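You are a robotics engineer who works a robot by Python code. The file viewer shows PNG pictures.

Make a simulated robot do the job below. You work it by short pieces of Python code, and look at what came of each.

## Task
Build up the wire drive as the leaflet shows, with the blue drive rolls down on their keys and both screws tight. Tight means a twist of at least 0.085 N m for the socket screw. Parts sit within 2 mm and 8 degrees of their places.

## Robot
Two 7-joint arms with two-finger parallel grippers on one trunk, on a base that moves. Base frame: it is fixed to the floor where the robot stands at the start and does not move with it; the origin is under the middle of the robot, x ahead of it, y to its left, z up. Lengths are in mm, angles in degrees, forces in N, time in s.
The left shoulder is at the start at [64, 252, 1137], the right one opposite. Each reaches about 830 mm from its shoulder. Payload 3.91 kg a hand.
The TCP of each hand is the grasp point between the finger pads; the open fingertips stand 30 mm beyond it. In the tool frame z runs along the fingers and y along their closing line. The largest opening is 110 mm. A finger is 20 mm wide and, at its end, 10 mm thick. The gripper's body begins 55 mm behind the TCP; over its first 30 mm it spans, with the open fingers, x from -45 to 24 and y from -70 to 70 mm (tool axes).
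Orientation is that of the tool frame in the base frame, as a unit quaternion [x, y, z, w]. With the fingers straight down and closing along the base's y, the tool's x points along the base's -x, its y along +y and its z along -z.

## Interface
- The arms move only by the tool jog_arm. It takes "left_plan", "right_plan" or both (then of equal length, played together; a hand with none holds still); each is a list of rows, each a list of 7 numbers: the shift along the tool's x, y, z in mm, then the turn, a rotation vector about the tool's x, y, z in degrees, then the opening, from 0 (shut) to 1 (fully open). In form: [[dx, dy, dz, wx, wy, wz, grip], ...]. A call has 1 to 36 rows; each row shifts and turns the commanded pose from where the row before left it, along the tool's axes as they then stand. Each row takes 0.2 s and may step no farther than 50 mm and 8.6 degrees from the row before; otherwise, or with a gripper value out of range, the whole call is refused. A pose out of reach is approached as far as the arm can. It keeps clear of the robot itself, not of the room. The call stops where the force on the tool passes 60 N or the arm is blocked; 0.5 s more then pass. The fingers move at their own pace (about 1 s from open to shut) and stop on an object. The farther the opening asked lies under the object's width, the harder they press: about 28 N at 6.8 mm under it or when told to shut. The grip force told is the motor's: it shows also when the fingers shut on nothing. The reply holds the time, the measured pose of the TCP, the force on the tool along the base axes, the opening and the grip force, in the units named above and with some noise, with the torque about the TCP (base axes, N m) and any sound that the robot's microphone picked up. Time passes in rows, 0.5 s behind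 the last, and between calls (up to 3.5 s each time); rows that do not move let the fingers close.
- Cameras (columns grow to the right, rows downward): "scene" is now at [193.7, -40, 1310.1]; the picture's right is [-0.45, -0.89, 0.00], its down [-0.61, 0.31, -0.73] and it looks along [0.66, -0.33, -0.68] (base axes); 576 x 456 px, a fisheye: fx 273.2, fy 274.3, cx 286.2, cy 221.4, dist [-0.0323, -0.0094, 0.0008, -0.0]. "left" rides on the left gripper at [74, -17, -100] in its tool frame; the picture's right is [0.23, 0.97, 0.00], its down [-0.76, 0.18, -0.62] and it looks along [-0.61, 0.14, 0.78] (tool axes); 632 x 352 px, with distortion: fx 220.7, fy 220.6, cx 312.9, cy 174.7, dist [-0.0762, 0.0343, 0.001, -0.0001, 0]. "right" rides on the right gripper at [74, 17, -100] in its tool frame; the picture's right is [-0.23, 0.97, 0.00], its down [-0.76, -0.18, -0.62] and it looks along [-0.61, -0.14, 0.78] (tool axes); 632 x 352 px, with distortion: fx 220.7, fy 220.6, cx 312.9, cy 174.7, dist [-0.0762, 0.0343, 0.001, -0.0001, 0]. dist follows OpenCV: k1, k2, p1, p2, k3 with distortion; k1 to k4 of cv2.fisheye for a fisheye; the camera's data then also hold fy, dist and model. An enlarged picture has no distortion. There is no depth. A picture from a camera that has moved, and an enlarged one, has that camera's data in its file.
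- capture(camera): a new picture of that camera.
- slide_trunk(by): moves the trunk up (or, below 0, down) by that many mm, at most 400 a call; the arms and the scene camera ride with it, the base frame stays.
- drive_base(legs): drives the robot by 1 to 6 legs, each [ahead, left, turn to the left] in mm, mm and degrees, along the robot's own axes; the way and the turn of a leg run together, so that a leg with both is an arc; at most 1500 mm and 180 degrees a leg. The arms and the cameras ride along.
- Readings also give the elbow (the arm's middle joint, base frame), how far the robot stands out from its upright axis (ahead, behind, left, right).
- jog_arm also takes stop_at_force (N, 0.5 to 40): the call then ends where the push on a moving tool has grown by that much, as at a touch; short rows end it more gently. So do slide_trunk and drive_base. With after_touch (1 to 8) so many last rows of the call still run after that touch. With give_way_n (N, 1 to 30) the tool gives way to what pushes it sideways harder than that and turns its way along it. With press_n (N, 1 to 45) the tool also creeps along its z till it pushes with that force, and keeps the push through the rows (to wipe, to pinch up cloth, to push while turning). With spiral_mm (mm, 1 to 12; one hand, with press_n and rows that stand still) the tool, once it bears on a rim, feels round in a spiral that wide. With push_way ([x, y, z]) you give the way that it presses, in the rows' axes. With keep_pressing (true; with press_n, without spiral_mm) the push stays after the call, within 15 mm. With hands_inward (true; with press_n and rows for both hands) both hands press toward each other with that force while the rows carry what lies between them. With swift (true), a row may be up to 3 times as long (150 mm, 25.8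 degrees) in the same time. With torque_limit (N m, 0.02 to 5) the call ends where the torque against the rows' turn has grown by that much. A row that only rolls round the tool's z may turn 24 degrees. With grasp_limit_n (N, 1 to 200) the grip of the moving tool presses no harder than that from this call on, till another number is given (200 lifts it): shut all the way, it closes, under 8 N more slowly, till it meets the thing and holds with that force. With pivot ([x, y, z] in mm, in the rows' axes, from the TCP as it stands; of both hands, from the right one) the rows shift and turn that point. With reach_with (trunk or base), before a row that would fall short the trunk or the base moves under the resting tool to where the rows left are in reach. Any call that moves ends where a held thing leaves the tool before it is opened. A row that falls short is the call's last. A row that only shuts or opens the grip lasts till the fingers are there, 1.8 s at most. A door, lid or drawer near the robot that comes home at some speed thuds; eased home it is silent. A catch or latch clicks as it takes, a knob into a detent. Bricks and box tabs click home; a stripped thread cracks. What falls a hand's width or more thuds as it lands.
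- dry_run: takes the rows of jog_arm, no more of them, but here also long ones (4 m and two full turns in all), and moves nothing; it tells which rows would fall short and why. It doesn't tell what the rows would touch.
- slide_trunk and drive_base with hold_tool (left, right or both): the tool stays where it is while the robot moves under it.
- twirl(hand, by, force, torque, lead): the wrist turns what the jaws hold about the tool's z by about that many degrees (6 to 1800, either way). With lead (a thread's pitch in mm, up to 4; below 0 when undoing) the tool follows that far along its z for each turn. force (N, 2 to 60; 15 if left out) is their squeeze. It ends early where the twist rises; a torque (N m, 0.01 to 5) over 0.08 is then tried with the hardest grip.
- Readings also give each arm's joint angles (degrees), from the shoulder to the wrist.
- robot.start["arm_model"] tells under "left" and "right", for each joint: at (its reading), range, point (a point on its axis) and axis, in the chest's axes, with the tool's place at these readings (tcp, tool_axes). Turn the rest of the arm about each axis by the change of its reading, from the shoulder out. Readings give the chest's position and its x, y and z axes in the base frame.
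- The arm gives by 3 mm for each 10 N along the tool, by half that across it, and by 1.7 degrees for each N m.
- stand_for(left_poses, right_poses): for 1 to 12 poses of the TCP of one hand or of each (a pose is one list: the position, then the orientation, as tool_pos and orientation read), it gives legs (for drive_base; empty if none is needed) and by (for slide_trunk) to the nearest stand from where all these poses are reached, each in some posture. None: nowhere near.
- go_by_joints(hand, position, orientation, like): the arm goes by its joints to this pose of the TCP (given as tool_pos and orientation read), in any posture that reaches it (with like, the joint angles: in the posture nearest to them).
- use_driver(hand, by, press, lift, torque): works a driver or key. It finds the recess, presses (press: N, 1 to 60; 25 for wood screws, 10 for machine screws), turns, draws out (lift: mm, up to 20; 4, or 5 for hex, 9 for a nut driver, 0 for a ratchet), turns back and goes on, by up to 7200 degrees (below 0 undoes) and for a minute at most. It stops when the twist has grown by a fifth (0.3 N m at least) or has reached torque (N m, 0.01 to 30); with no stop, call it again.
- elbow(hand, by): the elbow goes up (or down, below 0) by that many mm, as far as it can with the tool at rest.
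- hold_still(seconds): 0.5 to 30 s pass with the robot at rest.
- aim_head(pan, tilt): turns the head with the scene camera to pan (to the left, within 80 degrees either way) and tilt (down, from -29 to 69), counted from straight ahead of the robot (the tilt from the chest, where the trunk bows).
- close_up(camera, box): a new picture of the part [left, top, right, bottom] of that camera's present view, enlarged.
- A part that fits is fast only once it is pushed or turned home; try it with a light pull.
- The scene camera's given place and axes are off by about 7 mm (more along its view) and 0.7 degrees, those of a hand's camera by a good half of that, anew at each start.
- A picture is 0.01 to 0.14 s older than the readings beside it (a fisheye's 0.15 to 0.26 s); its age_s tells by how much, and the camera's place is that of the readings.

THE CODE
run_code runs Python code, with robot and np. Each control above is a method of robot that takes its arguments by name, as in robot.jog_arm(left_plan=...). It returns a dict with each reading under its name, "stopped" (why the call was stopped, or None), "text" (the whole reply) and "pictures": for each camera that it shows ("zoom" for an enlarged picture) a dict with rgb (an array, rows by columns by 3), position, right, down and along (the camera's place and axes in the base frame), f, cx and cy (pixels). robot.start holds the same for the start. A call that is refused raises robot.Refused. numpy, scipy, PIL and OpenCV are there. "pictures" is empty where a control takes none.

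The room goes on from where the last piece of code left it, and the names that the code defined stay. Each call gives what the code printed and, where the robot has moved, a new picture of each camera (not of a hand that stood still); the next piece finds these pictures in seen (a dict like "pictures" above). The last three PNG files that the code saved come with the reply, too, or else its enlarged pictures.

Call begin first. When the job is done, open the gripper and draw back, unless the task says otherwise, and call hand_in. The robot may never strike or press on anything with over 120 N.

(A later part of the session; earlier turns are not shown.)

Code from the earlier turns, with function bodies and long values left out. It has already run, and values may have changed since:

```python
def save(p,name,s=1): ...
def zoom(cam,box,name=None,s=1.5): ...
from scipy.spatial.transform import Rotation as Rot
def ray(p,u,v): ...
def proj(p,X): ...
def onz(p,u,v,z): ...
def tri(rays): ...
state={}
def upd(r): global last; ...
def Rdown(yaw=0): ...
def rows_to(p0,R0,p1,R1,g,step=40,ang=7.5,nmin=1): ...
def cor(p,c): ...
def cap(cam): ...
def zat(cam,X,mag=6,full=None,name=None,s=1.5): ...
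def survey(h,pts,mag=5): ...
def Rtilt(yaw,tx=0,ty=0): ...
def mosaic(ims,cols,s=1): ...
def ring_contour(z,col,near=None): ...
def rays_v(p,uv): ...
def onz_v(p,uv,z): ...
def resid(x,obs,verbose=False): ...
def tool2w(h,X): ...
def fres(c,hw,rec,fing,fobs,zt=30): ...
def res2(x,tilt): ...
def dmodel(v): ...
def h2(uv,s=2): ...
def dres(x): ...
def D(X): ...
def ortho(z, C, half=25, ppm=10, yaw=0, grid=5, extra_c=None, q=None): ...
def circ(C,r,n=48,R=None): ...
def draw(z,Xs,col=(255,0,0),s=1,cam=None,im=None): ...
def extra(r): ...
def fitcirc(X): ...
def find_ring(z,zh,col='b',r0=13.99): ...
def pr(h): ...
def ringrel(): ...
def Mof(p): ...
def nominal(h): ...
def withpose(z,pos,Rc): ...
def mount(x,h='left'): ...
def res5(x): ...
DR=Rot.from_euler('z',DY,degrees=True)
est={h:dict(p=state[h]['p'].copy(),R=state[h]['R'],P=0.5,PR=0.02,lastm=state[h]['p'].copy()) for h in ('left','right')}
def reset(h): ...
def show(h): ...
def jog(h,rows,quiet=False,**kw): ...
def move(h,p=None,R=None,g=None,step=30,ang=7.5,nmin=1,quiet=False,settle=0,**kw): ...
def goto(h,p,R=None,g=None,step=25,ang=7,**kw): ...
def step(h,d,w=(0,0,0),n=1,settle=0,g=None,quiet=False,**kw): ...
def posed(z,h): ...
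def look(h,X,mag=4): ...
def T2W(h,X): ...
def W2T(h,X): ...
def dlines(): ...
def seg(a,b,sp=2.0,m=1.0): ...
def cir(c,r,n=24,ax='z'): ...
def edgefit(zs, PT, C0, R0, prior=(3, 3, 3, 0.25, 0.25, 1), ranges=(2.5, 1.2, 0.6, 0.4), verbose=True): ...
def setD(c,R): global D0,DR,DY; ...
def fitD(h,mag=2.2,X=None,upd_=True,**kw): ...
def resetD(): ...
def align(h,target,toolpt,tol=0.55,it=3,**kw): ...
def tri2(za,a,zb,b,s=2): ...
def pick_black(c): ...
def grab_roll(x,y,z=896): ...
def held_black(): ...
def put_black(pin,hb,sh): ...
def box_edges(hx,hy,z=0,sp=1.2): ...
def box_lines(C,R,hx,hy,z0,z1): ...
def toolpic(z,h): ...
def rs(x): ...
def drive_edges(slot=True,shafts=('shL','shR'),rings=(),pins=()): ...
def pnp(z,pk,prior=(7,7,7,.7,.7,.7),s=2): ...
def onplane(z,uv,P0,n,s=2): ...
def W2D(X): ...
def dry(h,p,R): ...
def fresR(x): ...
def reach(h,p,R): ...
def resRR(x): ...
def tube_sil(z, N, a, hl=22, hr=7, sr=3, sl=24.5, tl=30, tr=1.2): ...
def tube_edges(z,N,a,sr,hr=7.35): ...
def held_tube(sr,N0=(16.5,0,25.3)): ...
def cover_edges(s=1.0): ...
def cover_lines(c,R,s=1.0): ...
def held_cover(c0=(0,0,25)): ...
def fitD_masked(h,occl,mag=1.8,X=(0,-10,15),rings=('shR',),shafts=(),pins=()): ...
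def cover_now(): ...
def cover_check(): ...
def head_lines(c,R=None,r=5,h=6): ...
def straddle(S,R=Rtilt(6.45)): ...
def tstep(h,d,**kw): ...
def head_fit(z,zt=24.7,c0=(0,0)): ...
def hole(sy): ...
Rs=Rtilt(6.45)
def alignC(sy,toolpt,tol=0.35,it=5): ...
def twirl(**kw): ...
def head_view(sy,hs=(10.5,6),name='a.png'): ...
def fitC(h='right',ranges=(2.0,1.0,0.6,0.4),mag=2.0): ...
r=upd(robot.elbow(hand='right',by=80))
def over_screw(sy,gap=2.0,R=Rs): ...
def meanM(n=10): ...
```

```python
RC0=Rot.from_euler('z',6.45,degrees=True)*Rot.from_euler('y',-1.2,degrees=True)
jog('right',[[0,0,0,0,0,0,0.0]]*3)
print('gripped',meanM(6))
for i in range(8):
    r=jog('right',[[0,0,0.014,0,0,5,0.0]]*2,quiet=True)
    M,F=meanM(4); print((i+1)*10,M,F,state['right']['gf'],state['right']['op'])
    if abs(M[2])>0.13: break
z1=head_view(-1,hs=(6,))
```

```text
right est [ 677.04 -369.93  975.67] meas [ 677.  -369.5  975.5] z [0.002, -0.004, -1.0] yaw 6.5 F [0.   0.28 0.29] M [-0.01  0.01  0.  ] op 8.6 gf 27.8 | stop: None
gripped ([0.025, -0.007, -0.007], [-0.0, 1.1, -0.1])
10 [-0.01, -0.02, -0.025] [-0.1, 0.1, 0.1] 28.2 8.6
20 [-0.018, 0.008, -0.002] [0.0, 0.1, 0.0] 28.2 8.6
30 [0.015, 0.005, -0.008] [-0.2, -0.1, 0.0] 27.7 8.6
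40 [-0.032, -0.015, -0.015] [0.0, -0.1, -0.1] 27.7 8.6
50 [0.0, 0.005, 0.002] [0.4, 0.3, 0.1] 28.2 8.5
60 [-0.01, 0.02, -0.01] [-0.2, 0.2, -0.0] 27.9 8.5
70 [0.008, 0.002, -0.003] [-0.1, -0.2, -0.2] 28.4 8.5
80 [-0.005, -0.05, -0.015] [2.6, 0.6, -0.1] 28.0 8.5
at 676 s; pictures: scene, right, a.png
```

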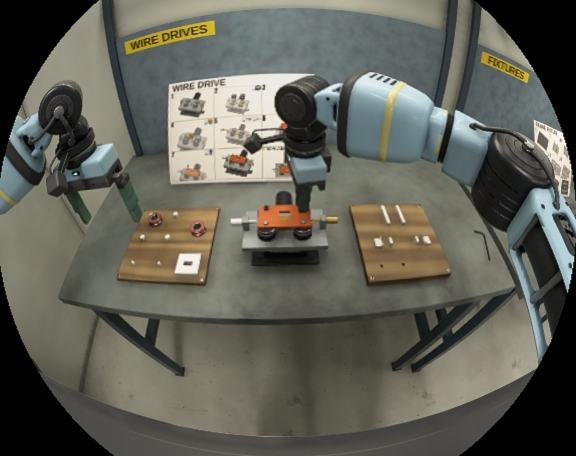

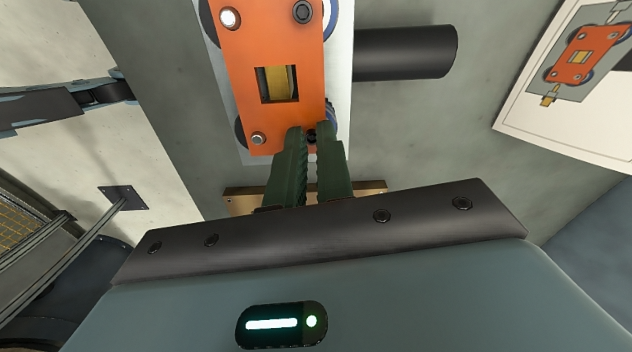

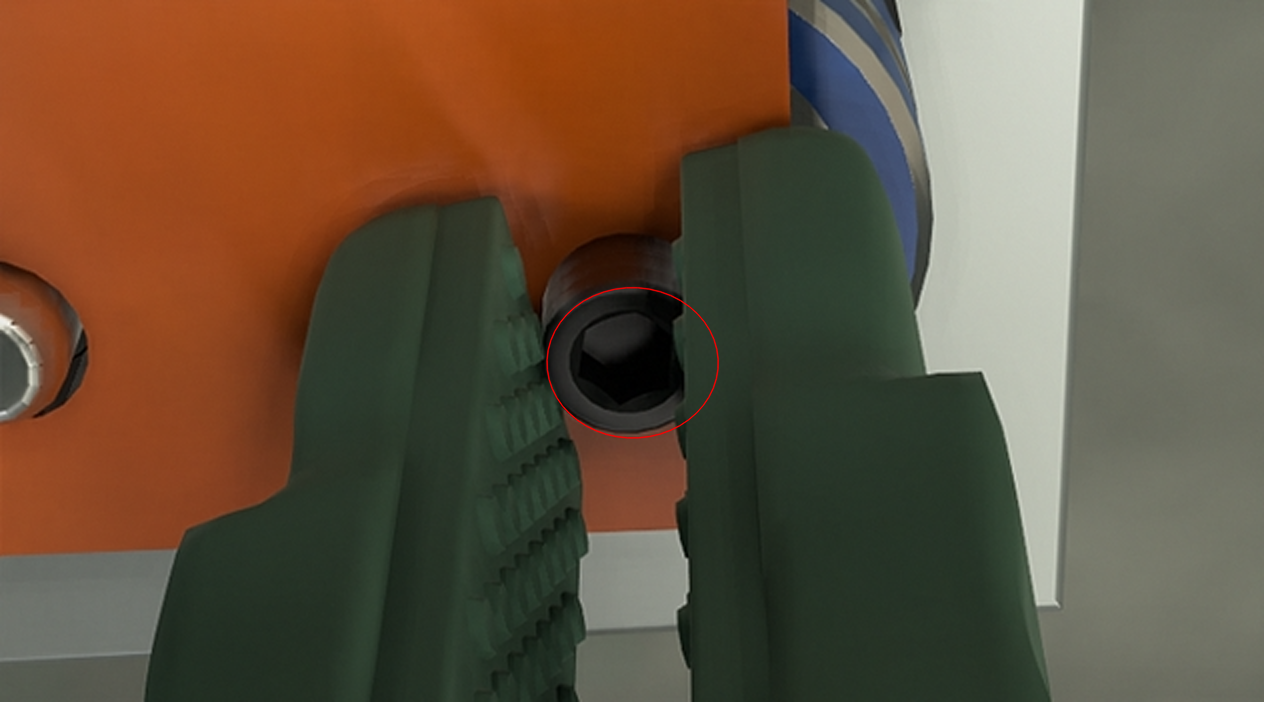

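```python
def yaw_of(h): 
    yy=est[h]['R'].apply([0,1,0]); return np.degrees(np.arctan2(-yy[0],yy[1]))
def stroke(sy,y0=80,total=150,lim=0.05,st=10):
    jog('right',[[0,0,0,0,0,0,0.17]]*2,quiet=True)
    over_screw(sy,R=Rtilt(y0))
    jog('right',[[0,0,0,0,0,0,0.0]]*3,quiet=True)
    log=[]
    for i in range(int(total/st)):
        r=jog('right',[[0,0,st/720,0,0,st/2,0.0]]*2,quiet=True)
        m=state['right']['M'][2]; log.append(float(m))
        if m>lim or r['stopped'] or np.linalg.norm(state['right']['F'])>12:
            M,F=meanM(6); print('at',(i+1)*st,M,F)
            if M[2]>lim or r['stopped'] or np.linalg.norm(F)>12: print(log); return True
    print(log,state['right']['F']); return False
for k in range(4):
    if stroke(-1): break
z=fitC(); head_view(-1,hs=(6,))
```

```text
fit [-0.58 -0.37 -1.09 -0.04 -0.02  0.04] n 126 med 0.021
  err [-0.76 -0.82 -2.88]
fit [-0.28 -1.   -0.09 -0.01 -0.    0.17] n 122 med 0.025
  err [ 0.18 -0.38 -0.66]
fit [ 0.31  0.19  0.06 -0.09 -0.05  0.2 ] n 123 med 0.033
  err [ 0.38  0.09 -0.07]
[0.03, 0.03, 0.0, 0.01, 0.0, 0.04, 0.03, 0.0, 0.02, -0.02, 0.0, 0.02, 0.04, -0.01, 0.03] [-3.3  0.6  0.5]
fit [-0.03 -0.69  0.25 -0.03  1.16  0.68] n 124 med 0.028
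  err [ 0.02  0.51 -2.2 ]
fit [-0.25 -0.12 -0.88 -0.05  1.07  0.26] n 120 med 0.03
  err [ 0.18 -0.19 -1.2 ]
fit [-0.29  0.22  1.37 -0.04  1.17  0.21] n 120 med 0.031
  err [-0.74 -0.37  0.56]
fit [ 0.89  1.14 -0.19 -0.05  1.1   0.12] n 121 med 0.034
  err [ 0.54  0.81 -0.01]
at 40 [-0.002, -0.012, -0.005] [-0.1, 0.1, 0.0]
at 50 [-0.01, -0.008, 0.005] [-0.1, 0.1, -0.1]
at 80 [-0.003, -0.007, 0.005] [-0.2, 0.1, -0.1]
at 100 [0.022, 0.003, 0.013] [-0.2, -0.1, -0.3]
[0.0, 0.02, 0.01, 0.06, 0.07, 0.05, 0.0, 0.06, 0.05, 0.08, 0.05, -0.01, 0.01, 0.01, 0.05] [-2.2 -1.7  0.9]
fit [-1.75 -1.21 -0.8  -0.3   1.29  0.9 ] n 122 med 0.043
  err [-0.45 -0.42 -1.81]
fit [ 1.52  0.72  0.79 -0.09  1.25  0.21] n 121 med 0.038
  err [ 0.66 -0.35  0.34]
fit [-1.08 -0.28 -0.09 -0.05  1.18  0.32] n 119 med 0.027
  err [-0.96 -0.27 -0.15]
fit [ 0.08 -0.43 -0.32 -0.06  1.25  0.33] n 121 med 0.037
  err [-0.02 -0.26 -0.15]
at 40 [-0.01, 0.008, 0.02] [-0.0, 0.0, 0.0]
at 50 [0.04, -0.002, 0.038] [0.1, 2.6, -0.0]
at 60 [0.038, -0.062, 0.06] [2.4, 0.8, 0.1]
[0.04, -0.03, 0.02, 0.15, 0.11, 0.12]
fit [ 0.76  0.08 -0.58 -0.05  1.35 -0.1 ] n 176 med 0.074
at 747 s; pictures: scene, right, a.png
```

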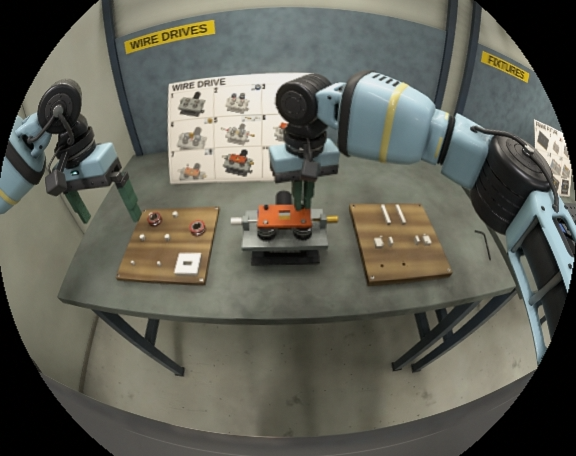

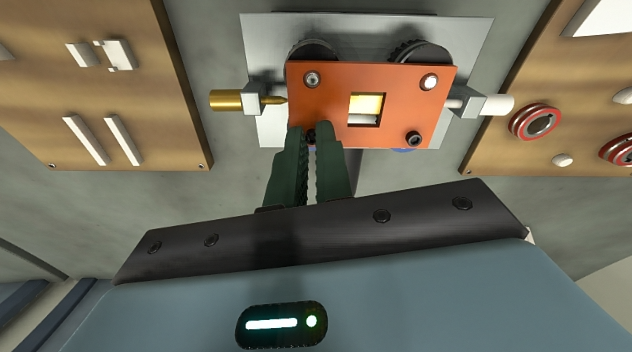

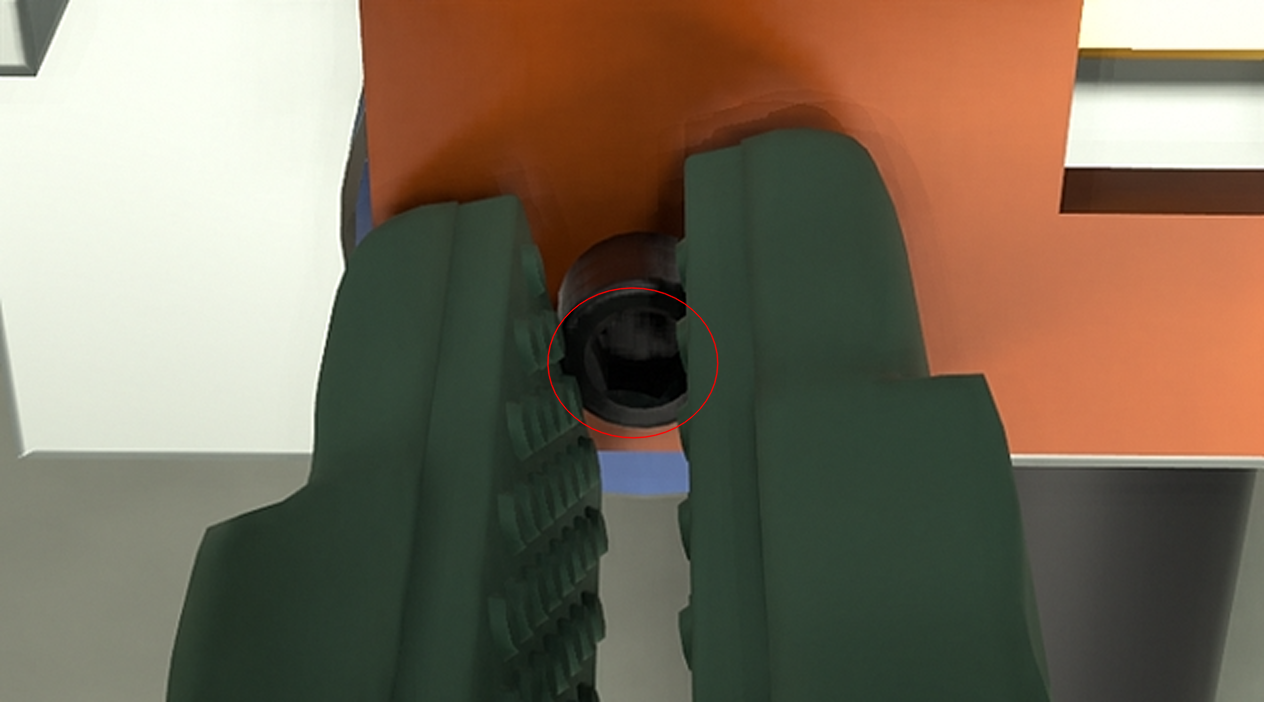

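```python
def sock(sy,half=7):
    z=look('right',hole(sy)+[0,0,5.6],6); im=ortho(z,hole(sy)+[0,0,5.6],half,20,6.45,grid=0)
    return (255*(im/255.)**0.5).astype(np.uint8)
ims=[sock(-1)]
for i in range(5):
    r=jog('right',[[0,0,0,0,0,5,0.0]]*2,quiet=True)
    print(round(yaw_of('right'),1),state['right']['M'],state['right']['F'],state['right']['op'],state['right']['gf'],extra(r))
    ims.append(sock(-1))
    if state['right']['M'][2]>0.22: break
save(mosaic(ims,3),'a.png',1.4)
```

```text
10.2 [-0.04 -0.01  0.11] [ 0.8 -0.1  0.8] 8.1 28.4 []
0.2 [0.02 0.04 0.11] [-2.   0.9  0.2] 8.6 28.1 []
-9.8 [0.03 0.06 0.05] [-1.9  3.3  1. ] 8.7 27.9 []
-19.9 [-0.01 -0.01 -0.02] [-0.3  1.1  1.7] 8.5 27.8 []
-29.9 [ 0.   -0.01 -0.08] [0.2 0.1 2.9] 7.9 28.1 []
at 750 s; pictures: scene, right, a.png
```

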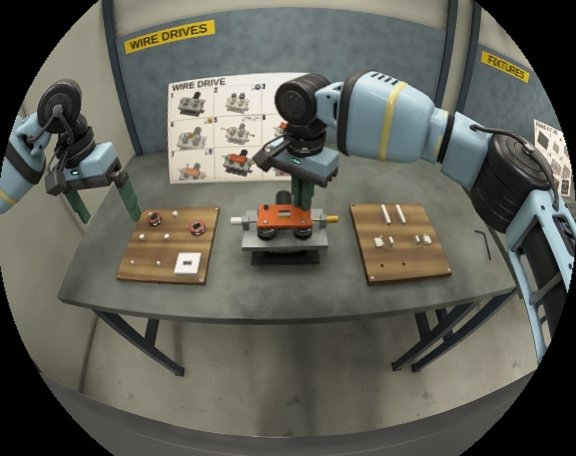

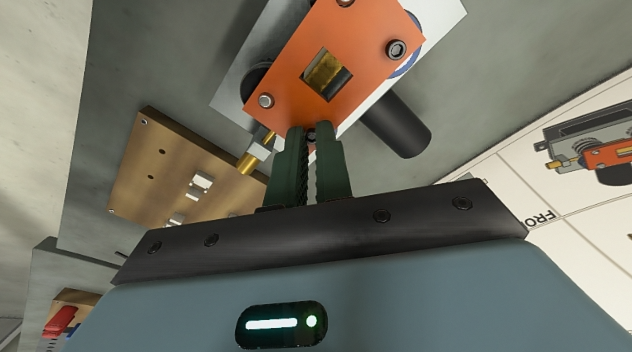

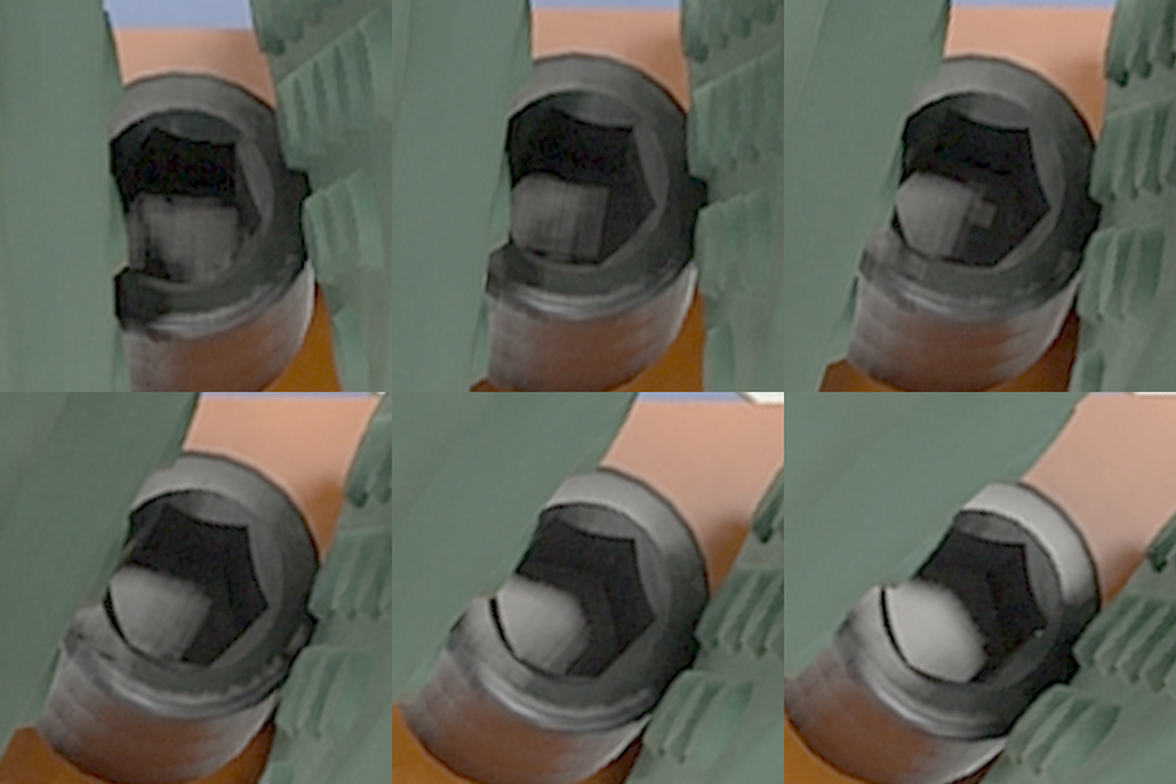

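```python
def test_torque(sy,lim,y0,turn=24):
    jog('right',[[0,0,0,0,0,0,0.17]]*2,quiet=True)
    over_screw(sy,R=Rtilt(y0),gap=1.5)
    a=sock(sy)
    jog('right',[[0,0,0,0,0,0,0.0]]*3,quiet=True); print('grip',state['right']['op'],state['right']['M'])
    r=jog('right',[[0,0,0,0,0,2.0,0.0]]*int(turn/2),torque_limit=lim); print('turned',y0-yaw_of('right'))
    jog('right',[[0,0,0,0,0,0,0.17]]*2,quiet=True)
    fitC(); b=sock(sy); return a,b
RC0=Rot.from_euler('z',6.45,degrees=True)
a,b=test_torque(-1,0.13,15)
save(mosaic([a,b],2),'a.png',1.6)
```

```text
fit [ 0.12  0.89  1.64  0.31 -0.03  0.1 ] n 172 med 0.063
  err [0.18 0.71 0.47]
fit [-0.22  0.38 -0.83  0.29  0.01  0.18] n 171 med 0.058
  err [-0.48  0.69 -0.76]
fit [ 0.24 -0.4  -0.36  0.32 -0.07  0.14] n 173 med 0.067
  err [ 0.09 -0.24 -0.62]
fit [-0.09 -0.15 -0.39  0.25 -0.03  0.08] n 174 med 0.063
  err [ 0.03 -0.44 -0.45]
grip 8.2 [0.02 0.03 0.  ]
right est [ 676.49 -370.33  973.44] meas [ 676.4 -369.8  973.2] z [0.005, -0.001, -1.0] yaw -9.1 F [-0.4 -1.3  0. ] M [-0.02 -0.02  0.08] op 8.9 gf 27.7 | stop: None
turned 24.110196895922808
fit [-0.35  0.28  0.51  0.09 -0.07  0.11] n 157 med 0.034
at 761 s; pictures: scene, right, a.png
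```

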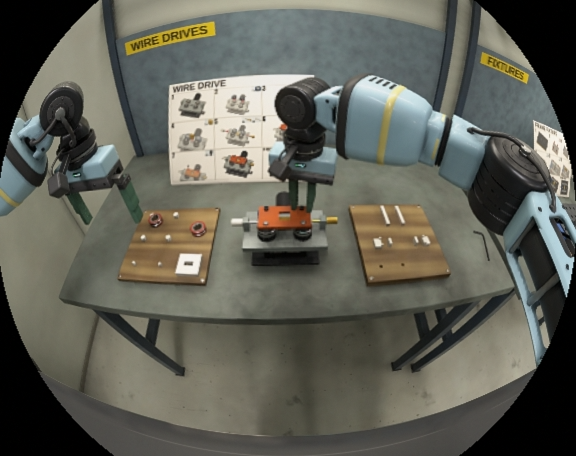

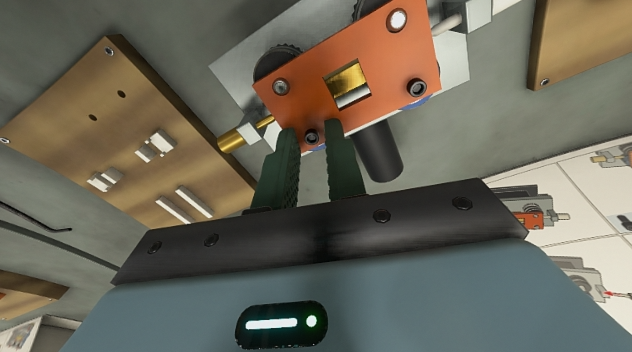

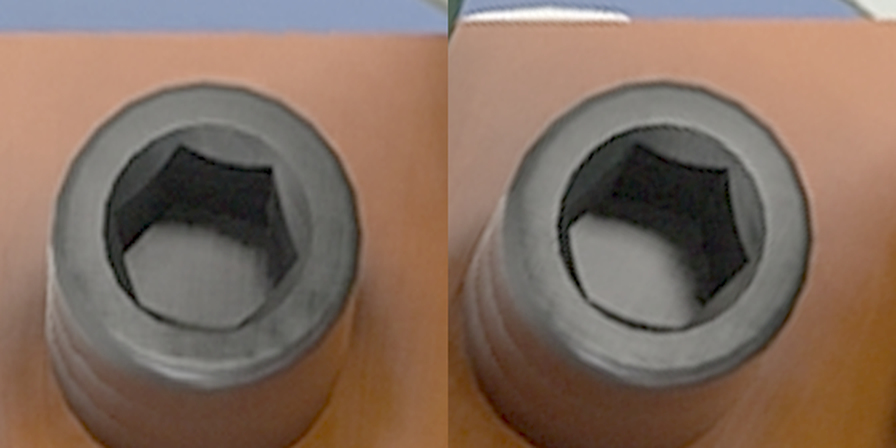

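```python
def profile(sy,y0,n=10,st=3,gap=1.5):
    jog('right',[[0,0,0,0,0,0,0.17]]*2,quiet=True)
    over_screw(sy,R=Rtilt(y0),gap=gap)
    jog('right',[[0,0,0,0,0,0,0.0]]*3,quiet=True); L=[]
    for i in range(n):
        jog('right',[[0,0,0,0,0,st,0.0]],quiet=True); s=state['right']; L.append([yaw_of('right'),s['M'][2],s['op'],s['F'][2],np.linalg.norm(s['F'][:2])])
    jog('right',[[0,0,0,0,0,0,0.17]]*2,quiet=True)
    return np.array(L)
import io,contextlib
PR=[]
for k in range(4):
    with contextlib.redirect_stdout(io.StringIO()): L=profile(-1,17,n=8)
    PR.append(L); print(L[:,1],L[:,2])
print(np.round(np.mean(PR,0),3).tolist())
fitC(); save(mosaic([a,b,sock(-1)],3),'a.png',1.4)
```

```text
[0.05 0.02 0.04 0.07 0.08 0.12 0.04 0.04] [8.6 8.7 8.9 8.9 8.5 8.6 8.5 8.6]
[0.09 0.07 0.06 0.12 0.07 0.05 0.13 0.1 ] [8.2 8.2 8.3 8.9 8.9 8.9 8.9 8.9]
[0.01 0.1  0.08 0.12 0.13 0.12 0.11 0.08] [7.8 8.  8.1 8.  8.1 8.4 8.5 8.4]
[0.05 0.07 0.1  0.1  0.09 0.04 0.08 0.06] [8.2 8.2 8.2 8.2 8.3 8.8 8.9 8.9]
[[14.01, 0.05, 8.2, 0.225, 2.608], [11.01, 0.065, 8.275, 0.375, 2.277], [8.013, 0.07, 8.375, 0.275, 2.848], [5.051, 0.103, 8.5, 0.6, 2.315], [2.051, 0.092, 8.45, 0.65, 1.64], [-0.949, 0.082, 8.675, 0.95, 1.765], [-3.949, 0.09, 8.7, 0.5, 1.916], [-6.949, 0.07, 8.7, 0.55, 1.842]]
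fit [-0.42 -0.54 -0.6   0.1  -0.04 -0.02] n 162 med 0.025
at 796 s; pictures: scene, a.png
```

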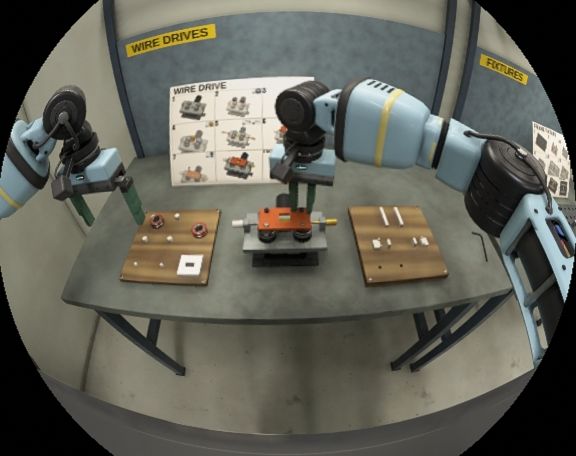

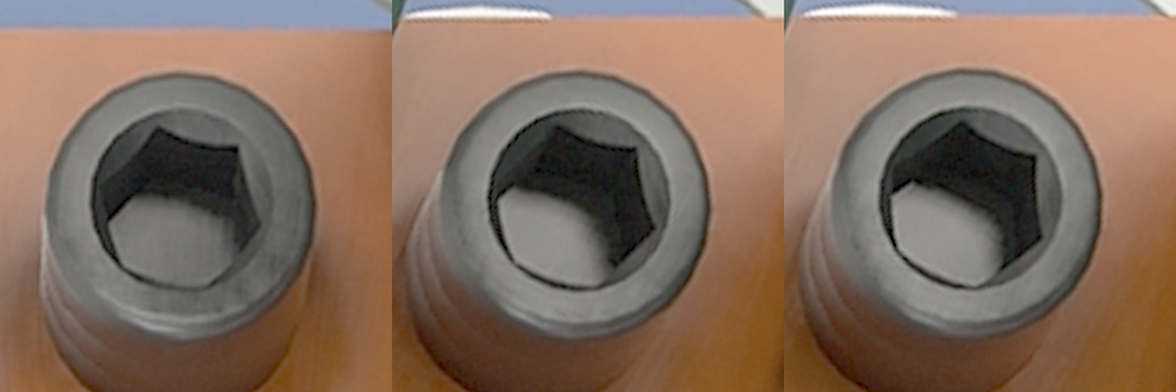

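```python
def quietly(f,*a,**k):
    with contextlib.redirect_stdout(io.StringIO()): return f(*a,**k)
def fast_stroke(sy,y0,lim,turn=48,st=8,gap=1.3):
    quietly(over_screw,sy,R=Rtilt(y0),gap=gap)
    im=sock(sy)
    jog('right',[[0,0,0,0,0,0,0.0]]*3,quiet=True)
    r=jog('right',[[0,0,0,0,0,st,0.0]]*int(turn/st),torque_limit=lim,quiet=True); s=state['right']
    print('turned %.0f'%(y0-yaw_of('right')),'M',s['M'],'F',s['F'],'op',s['op'],'stop',bool(r['stopped']))
    jog('right',[[0,0,0,0,0,0,0.17]]*2,quiet=True)
    return im
ims=[]
for lim in (0.12,0.15,0.18):
    ims.append(fast_stroke(-1,17,lim,turn=24))
quietly(over_screw,-1,R=Rtilt(17),gap=1.3); ims.append(sock(-1))
save(mosaic(ims,4),'a.png',1.2)
```

```text
turned 24 M [0.07 0.01 0.09] F [-0.2  1.1 -0.1] op 8.7 stop False
turned 24 M [-0.06  0.04  0.07] F [ 0.3  1.3 -0.3] op 8.9 stop False
turned 24 M [0.11 0.04 0.05] F [-1.   2.3  0. ] op 8.8 stop False
at 813 s; pictures: scene, right, a.png
```

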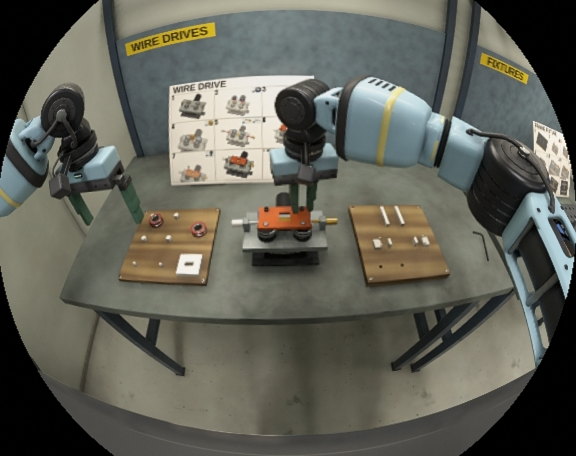

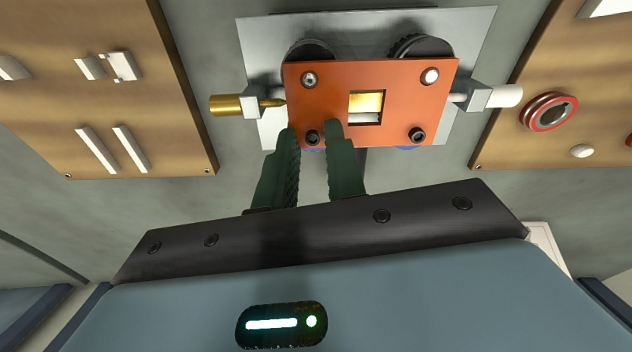

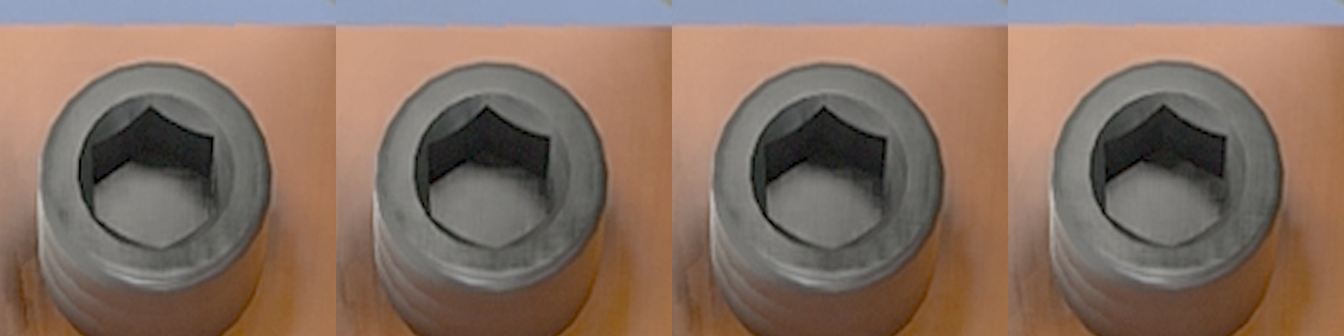

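```python
step('right',[0,0,14],n=3,quiet=True)
move('right',hole(1)+[0,0,30+15],Rtilt(80),quiet=True,step=15)
z=fitC(); print(W2T('right',hole(1)),state['right']['q'])
step('right',(hole(1)-T2W('right',[0,0,45]))*[1,1,0],quiet=True)
r=step('right',[0,0,-10],n=5,stop_at_force=3)
def stroke(sy,y0=80,total=150,lim=0.085,st=10):
    jog('right',[[0,0,0,0,0,0,0.17]]*2,quiet=True)
    quietly(over_screw,sy,R=Rtilt(y0),gap=1.8)
    jog('right',[[0,0,0,0,0,0,0.0]]*3,quiet=True)
    log=[]
    for i in range(int(total/st)):
        r=jog('right',[[0,0,st/720,0,0,st/2,0.0]]*2,quiet=True); s=state['right']
        log.append((float(s['M'][2]),s['op']))
        if (len(log)>1 and log[-1][0]+log[-2][0]>2*lim) or r['stopped'] or np.linalg.norm(s['F'])>12:
            print(log,s['F']); jog('right',[[0,0,0,0,0,0,0.17]]*2,quiet=True); return True
    print(log,state['right']['F']); jog('right',[[0,0,0,0,0,0,0.17]]*2,quiet=True); return False
for k in range(4):
    if stroke(1): break
z=fitC(); print(yaw_of('right')); head_view(1,hs=(5.6,))
```

```text
fit [ 0.36 -0.33 -0.13  0.01  0.02  0.11] n 157 med 0.011
[ 0.28  0.71 45.68] [121.4, -5.2, -90.4, 49.6, 94.1, -92.3, -19.6]
right est [ 668.17 -301.35  978.25] meas [ 666.5 -301.4  976.9] z [0.0, 0.002, -1.0] yaw 79.9 F [ 0.  -0.3  0.6] M [ 0.01  0.01 -0.01] op 18.8 gf 0.1 | stop: None
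[(0.0, 8.4), (-0.02, 8.4), (0.04, 8.3), (0.04, 8.3), (0.03, 8.3), (0.02, 8.3), (0.0, 8.3), (0.01, 8.3), (0.01, 8.3), (0.02, 8.3), (-0.02, 8.3), (0.03, 8.3), (-0.01, 8.3), (0.02, 8.3), (-0.02, 8.3)] [-0.9 -1.1 -3. ]
[(-0.02, 9.1), (-0.01, 9.1), (0.02, 9.1), (0.06, 9.1), (0.07, 9.1), (0.08, 9.1), (0.08, 9.1), (0.08, 9.1), (0.05, 9.1), (0.03, 9.2), (-0.02, 9.1), (0.06, 8.6), (0.1, 8.3), (0.04, 8.4), (0.07, 8.8)] [-3.2 -4.3 -0.7]
[(0.02, 8.2), (0.07, 8.2), (0.1, 8.7), (0.06, 8.7), (0.04, 8.8), (0.03, 8.7), (0.01, 8.2), (0.07, 8.2), (0.04, 8.9), (0.07, 8.7), (0.09, 8.8), (0.07, 8.7), (-0.02, 8.6), (0.05, 8.4), (0.1, 8.5)] [-2.6 -0.6 -0.5]
[(0.04, 8.9), (0.06, 8.3), (0.06, 8.4), (0.03, 8.8), (0.06, 8.9), (-0.07, 8.8), (0.01, 8.7), (0.01, 8.4), (0.04, 8.4), (0.13, 8.8), (0.03, 9.0), (0.08, 9.0), (-0.04, 8.8), (0.05, 8.3), (0.04, 8.3)] [-0.3  0.2  3.3]
fit [-0.59 -0.42  1.02 -0.    0.    0.22] n 82 med 0.079
-70.05410508686822
at 893 s; pictures: scene, right, a.png
```

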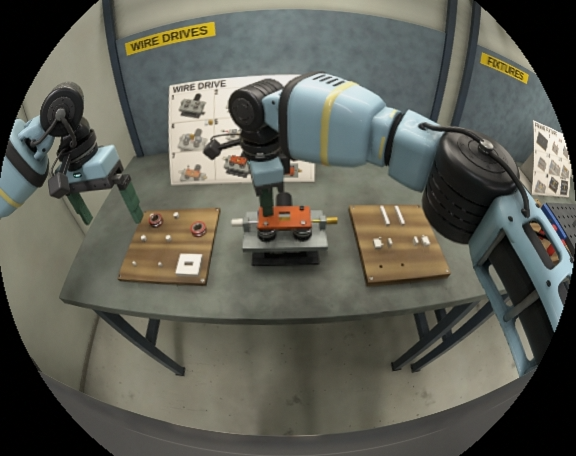

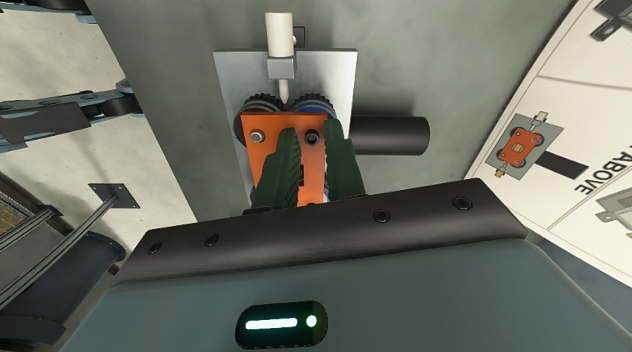

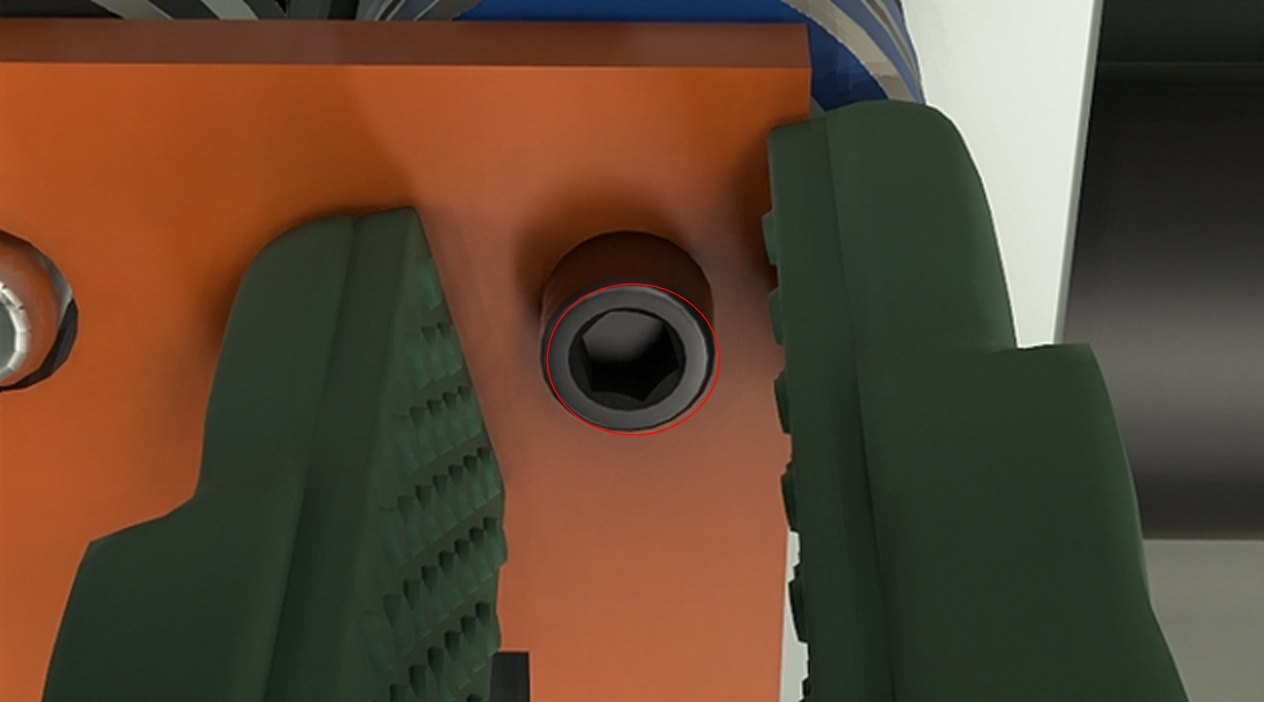

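```python
step('right',[0,0,25],n=4,stop_at_force=5,quiet=True)
move('right',[665,-330,1020],Rtilt(6.45),quiet=True)
sc=posed(cap('scene'),'scene'); print([onz(sc,u,v,853) for u,v in [(491,259),(487,235),(475,233)]])
KC=np.array([665,-800,853.])
kv=[]
assert reach('right',[680,-790,1020],Rs); move('right',[680,-790,1020],Rs,quiet=True)
for p,R in [([700,-790,945],Rtilt(6.45)),([680,-780,945],Rtilt(96.45))]:
    assert reach('right',p,R); goto('right',p,R,g=1.0)
    kv.append(look('right',KC,1.8))
save(kv[0],'a.png',2); save(kv[1],'b.png',2)
```

```text
[array([ 636.89, -874.19,  853.  ]), array([ 721.97, -899.61,  853.  ]), array([ 727.28, -853.97,  853.  ])]
right est [ 699.71 -789.82  945.25] meas [ 699.2 -789.5  945.7] z [0.0, -0.001, -1.0] yaw 6.5 F [-0.1  0.7 -0.8] M [0.01 0.03 0.05] op 110.0 gf 0.1 | stop: None
right est [ 680.16 -780.25  945.49] meas [ 680.4 -780.6  946.2] z [0.003, 0.0, -1.0] yaw 96.5 F [ 0.9  0.4 -0.4] M [ 0.01 -0.02  0.01] op 110.0 gf 0.0 | stop: None
at 906 s; pictures: scene, right, a.png, b.png
```

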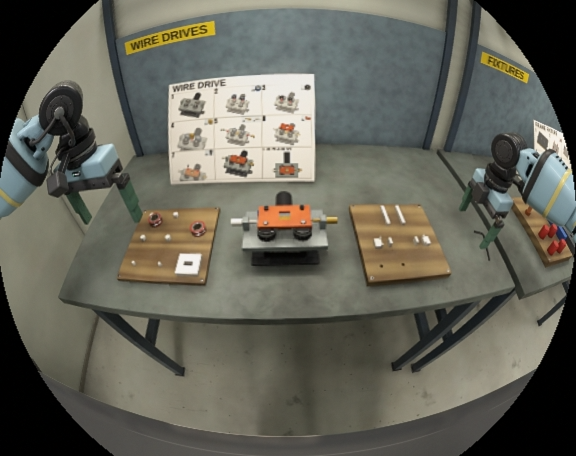

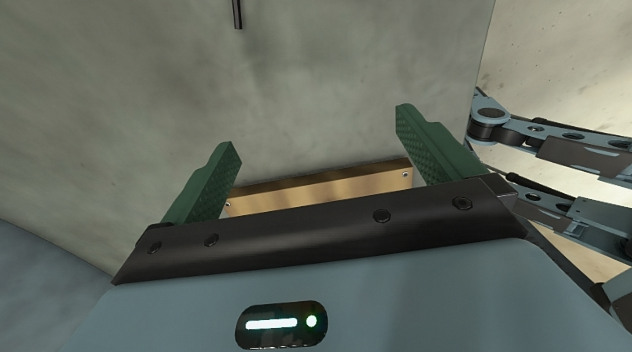

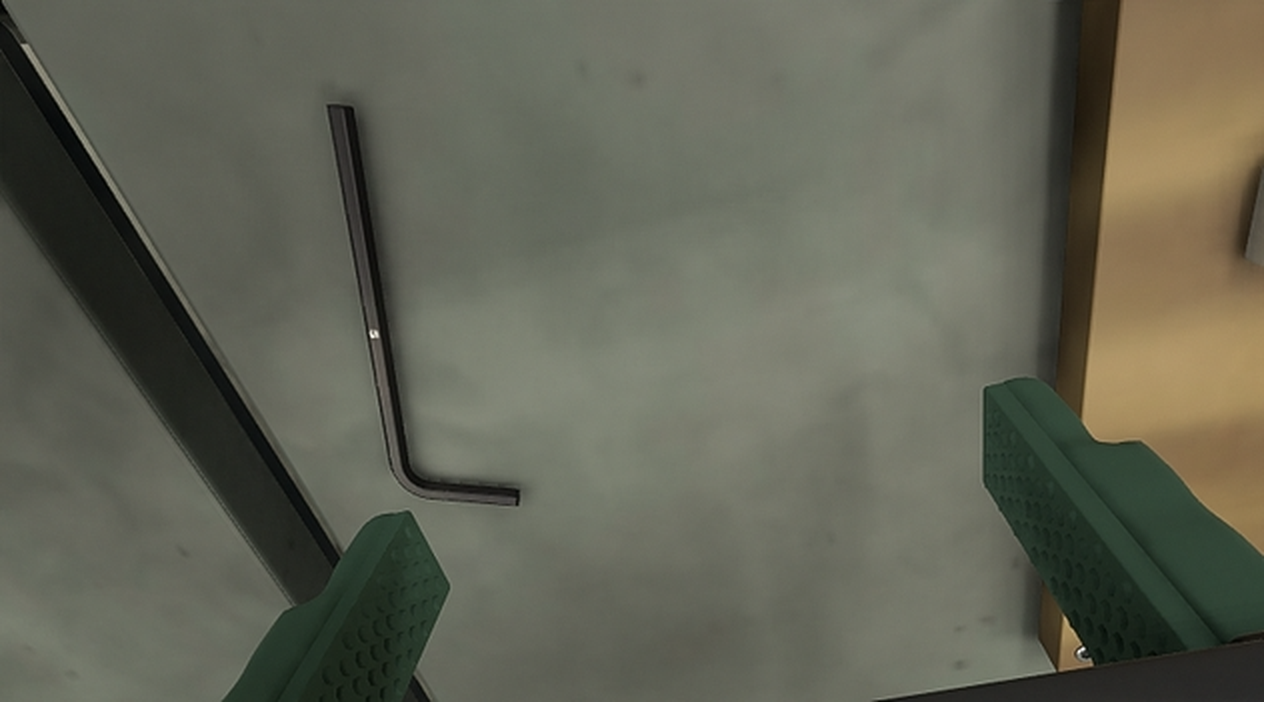

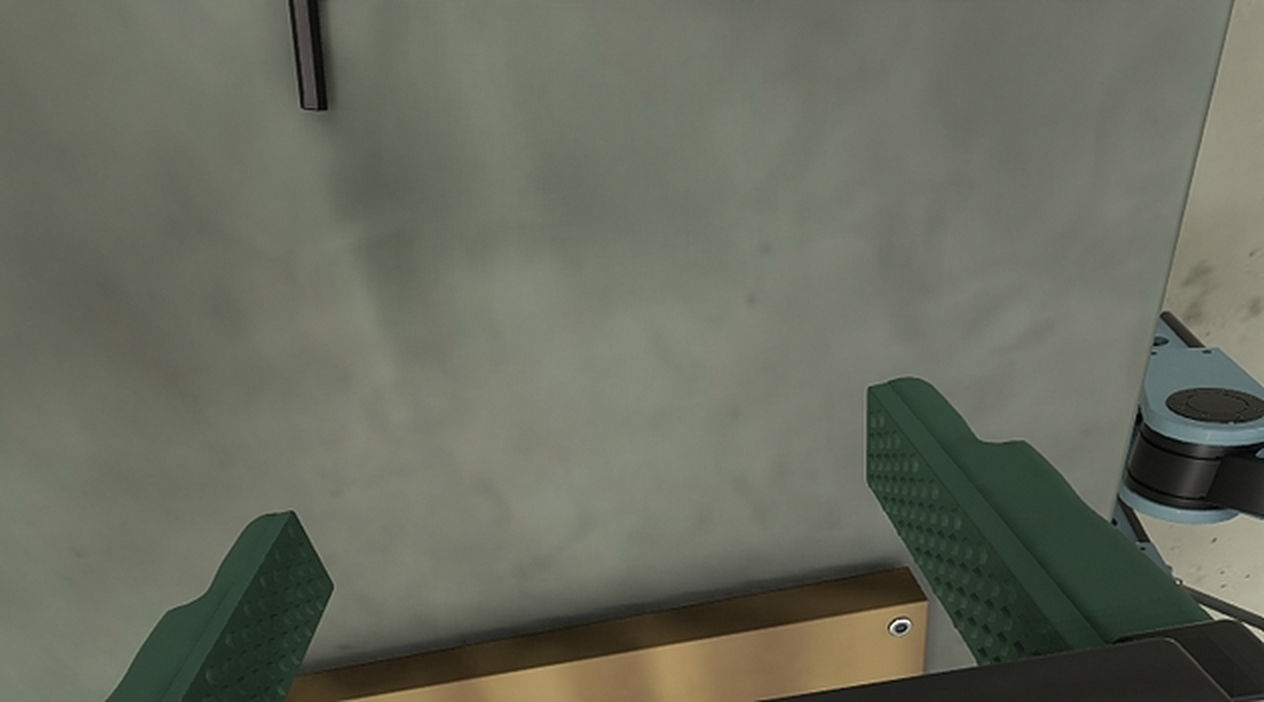

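```python
ks=tri2(kv[0],(519,497),kv[1],(314,108)); print(ks)
zk=ks[0][2]
Kt=onz(kv[0],*h2((341,105)),zk); Kb=onz(kv[0],*h2((404,491)),zk); Ks=ks[0]; print(Kt,Kb,Ks,np.linalg.norm(Kb-Kt),np.linalg.norm(Ks-Kb))
ky=np.degrees(np.arctan2(*(Kb-Kt)[[1,0]])); print(ky)
Km=(Kt+Kb)/2
move('right',[690,-800,960],Rtilt(ky),quiet=True)
assert reach('right',[Km[0]+15,Km[1],915],Rtilt(ky))
goto('right',[Km[0]+15,Km[1],915],Rtilt(ky),g=0.7)
zk1=look('right',Km,2.0); save(ortho(zk1,Km,62,8,ky),'a.png')
save(mosaic([look('right',Kt,6),look('right',(Kb+Ks)/2,6)],2),'b.png')
```

```text
(array([ 729.88, -844.91,  850.39]), [0.33, 0.33])
[ 632.46 -858.49  850.39] [ 723.86 -877.93  850.39] [ 729.88 -844.91  850.39] 93.44210477075457 33.57138491469393
-12.009263014707297
right est [ 693.07 -868.24  915.  ] meas [ 692.9 -868.3  915. ] z [0.0, 0.001, -1.0] yaw -11.9 F [ 0.2 -0.4  0.6] M [-0.02 -0.01  0.01] op 77.0 gf 0.1 | stop: None
at 911 s; pictures: scene, right, a.png, b.png
```

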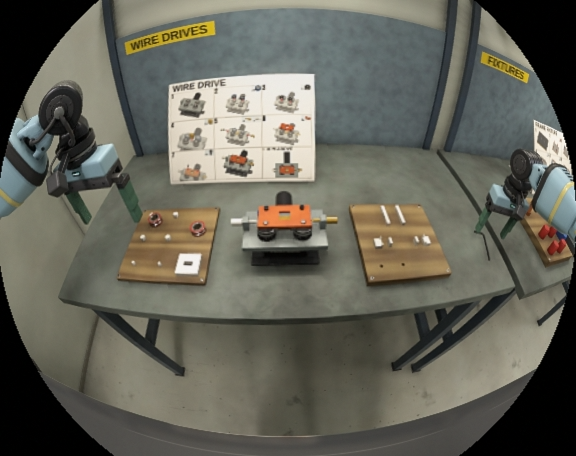

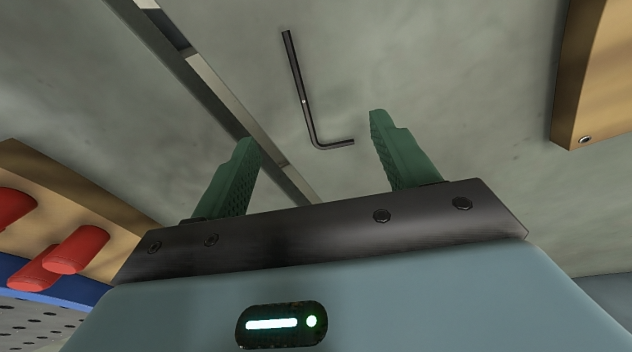

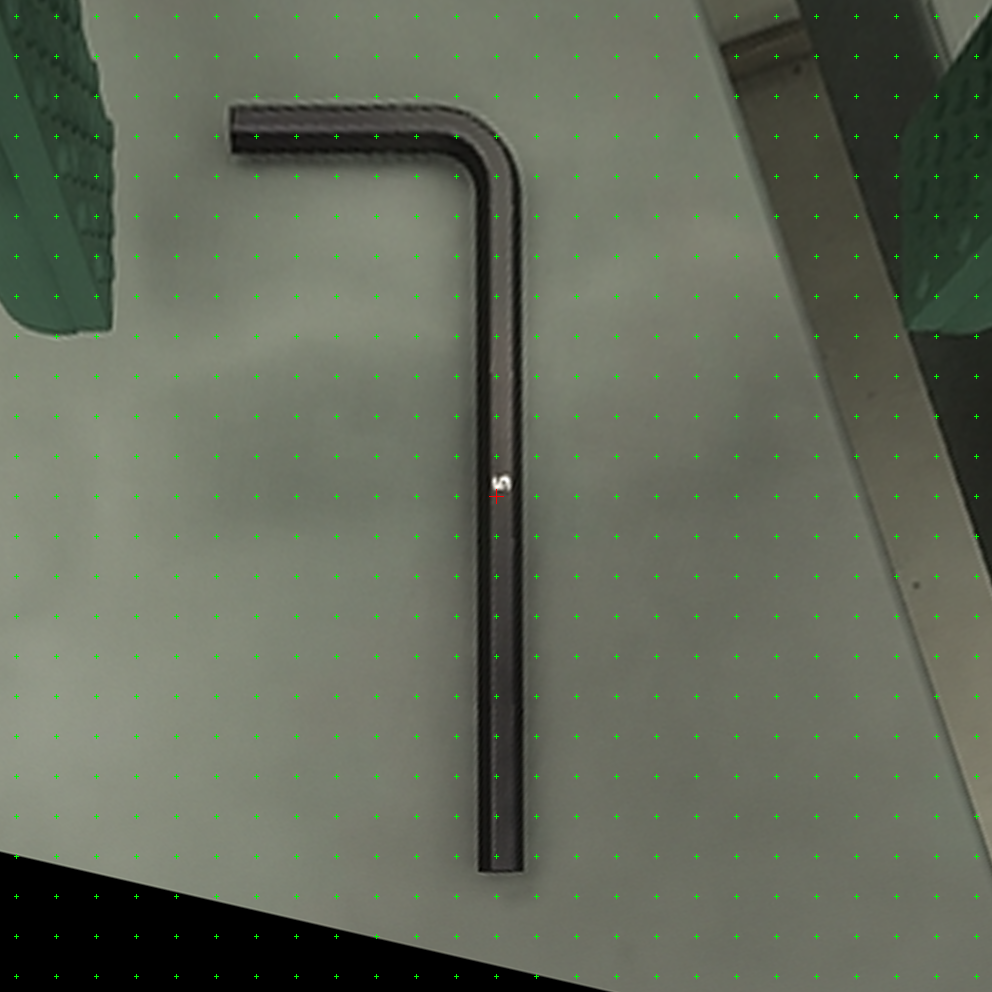

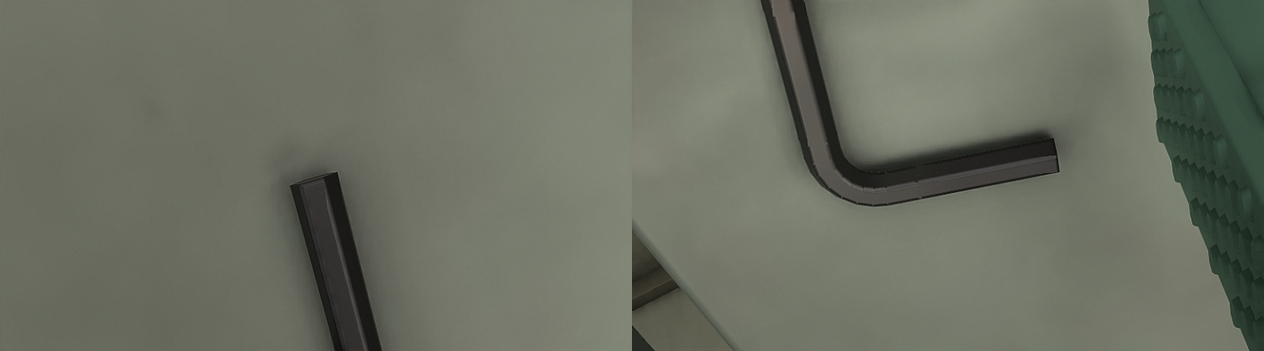

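```python
Rk=Rot.from_euler('z',ky,degrees=True); KG=Km+Rk.apply([-5,-0.56,0]); KEY0=dict(G=KG.copy(),yaw=ky); print(KEY0)
goto('right',[KG[0],KG[1],888],Rtilt(ky),g=0.18)
r=step('right',[0,0,-14],n=16,stop_at_force=2.5)
KEY0['touch']=state['right']['p'].copy()
def key_lines(h,Pk,Rk_):  # key frame: origin on the long axis at the short arm's axis, z toward the long tip, x along the short arm
    a=np.linspace(0,np.pi/2,8); c=np.c_[8-8*np.sin(a),0*a,8-8*np.cos(a)]
    L=np.vstack([[33.5,0,0],c,[0,0,92.7]]); return [Pk+Rk_.apply(L)]
Kr=Rot.from_matrix(np.array([[0,1,0],[0,0,1],[1,0,0]]).T); Kp=np.array([-50.9,0,27.5])
z=look('right',T2W('right',[0,0,27]),2.0); save(draw(z,key_lines('right',T2W('right',Kp),est['right']['R']*Kr),s=2),'a.png')
```

```text
{'G': array([ 673.15, -867.72,  850.39]), 'yaw': np.float64(-12.009263014707297)}
right est [ 672.95 -867.6   887.48] meas [ 672.3 -867.2  885.8] z [0.0, -0.0, -1.0] yaw -11.9 F [ 0.  -0.2 -0.4] M [0.   0.01 0.03] op 20.1 gf 0.2 | stop: None
right est [ 673.4 -869.1  879.4] meas [ 673.4 -869.1  879.4] z [0.0, 0.0, -1.0] yaw -11.8 F [-0.5 -0.2  0. ] M [ 0.03 -0.03  0.  ] op 20.1 gf 0.1 | stop: stopped in row 9 (right hand): the force on the tool changed by as much as was asked; the commanded pose now lies on the row's line, as far along as the tool got
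    ["stopped in row 9 (right hand): the force on the tool changed by as much as was asked; the commanded pose now lies on the row's line, as far along as the tool got"]
at 914 s; pictures: scene, right, a.png
```

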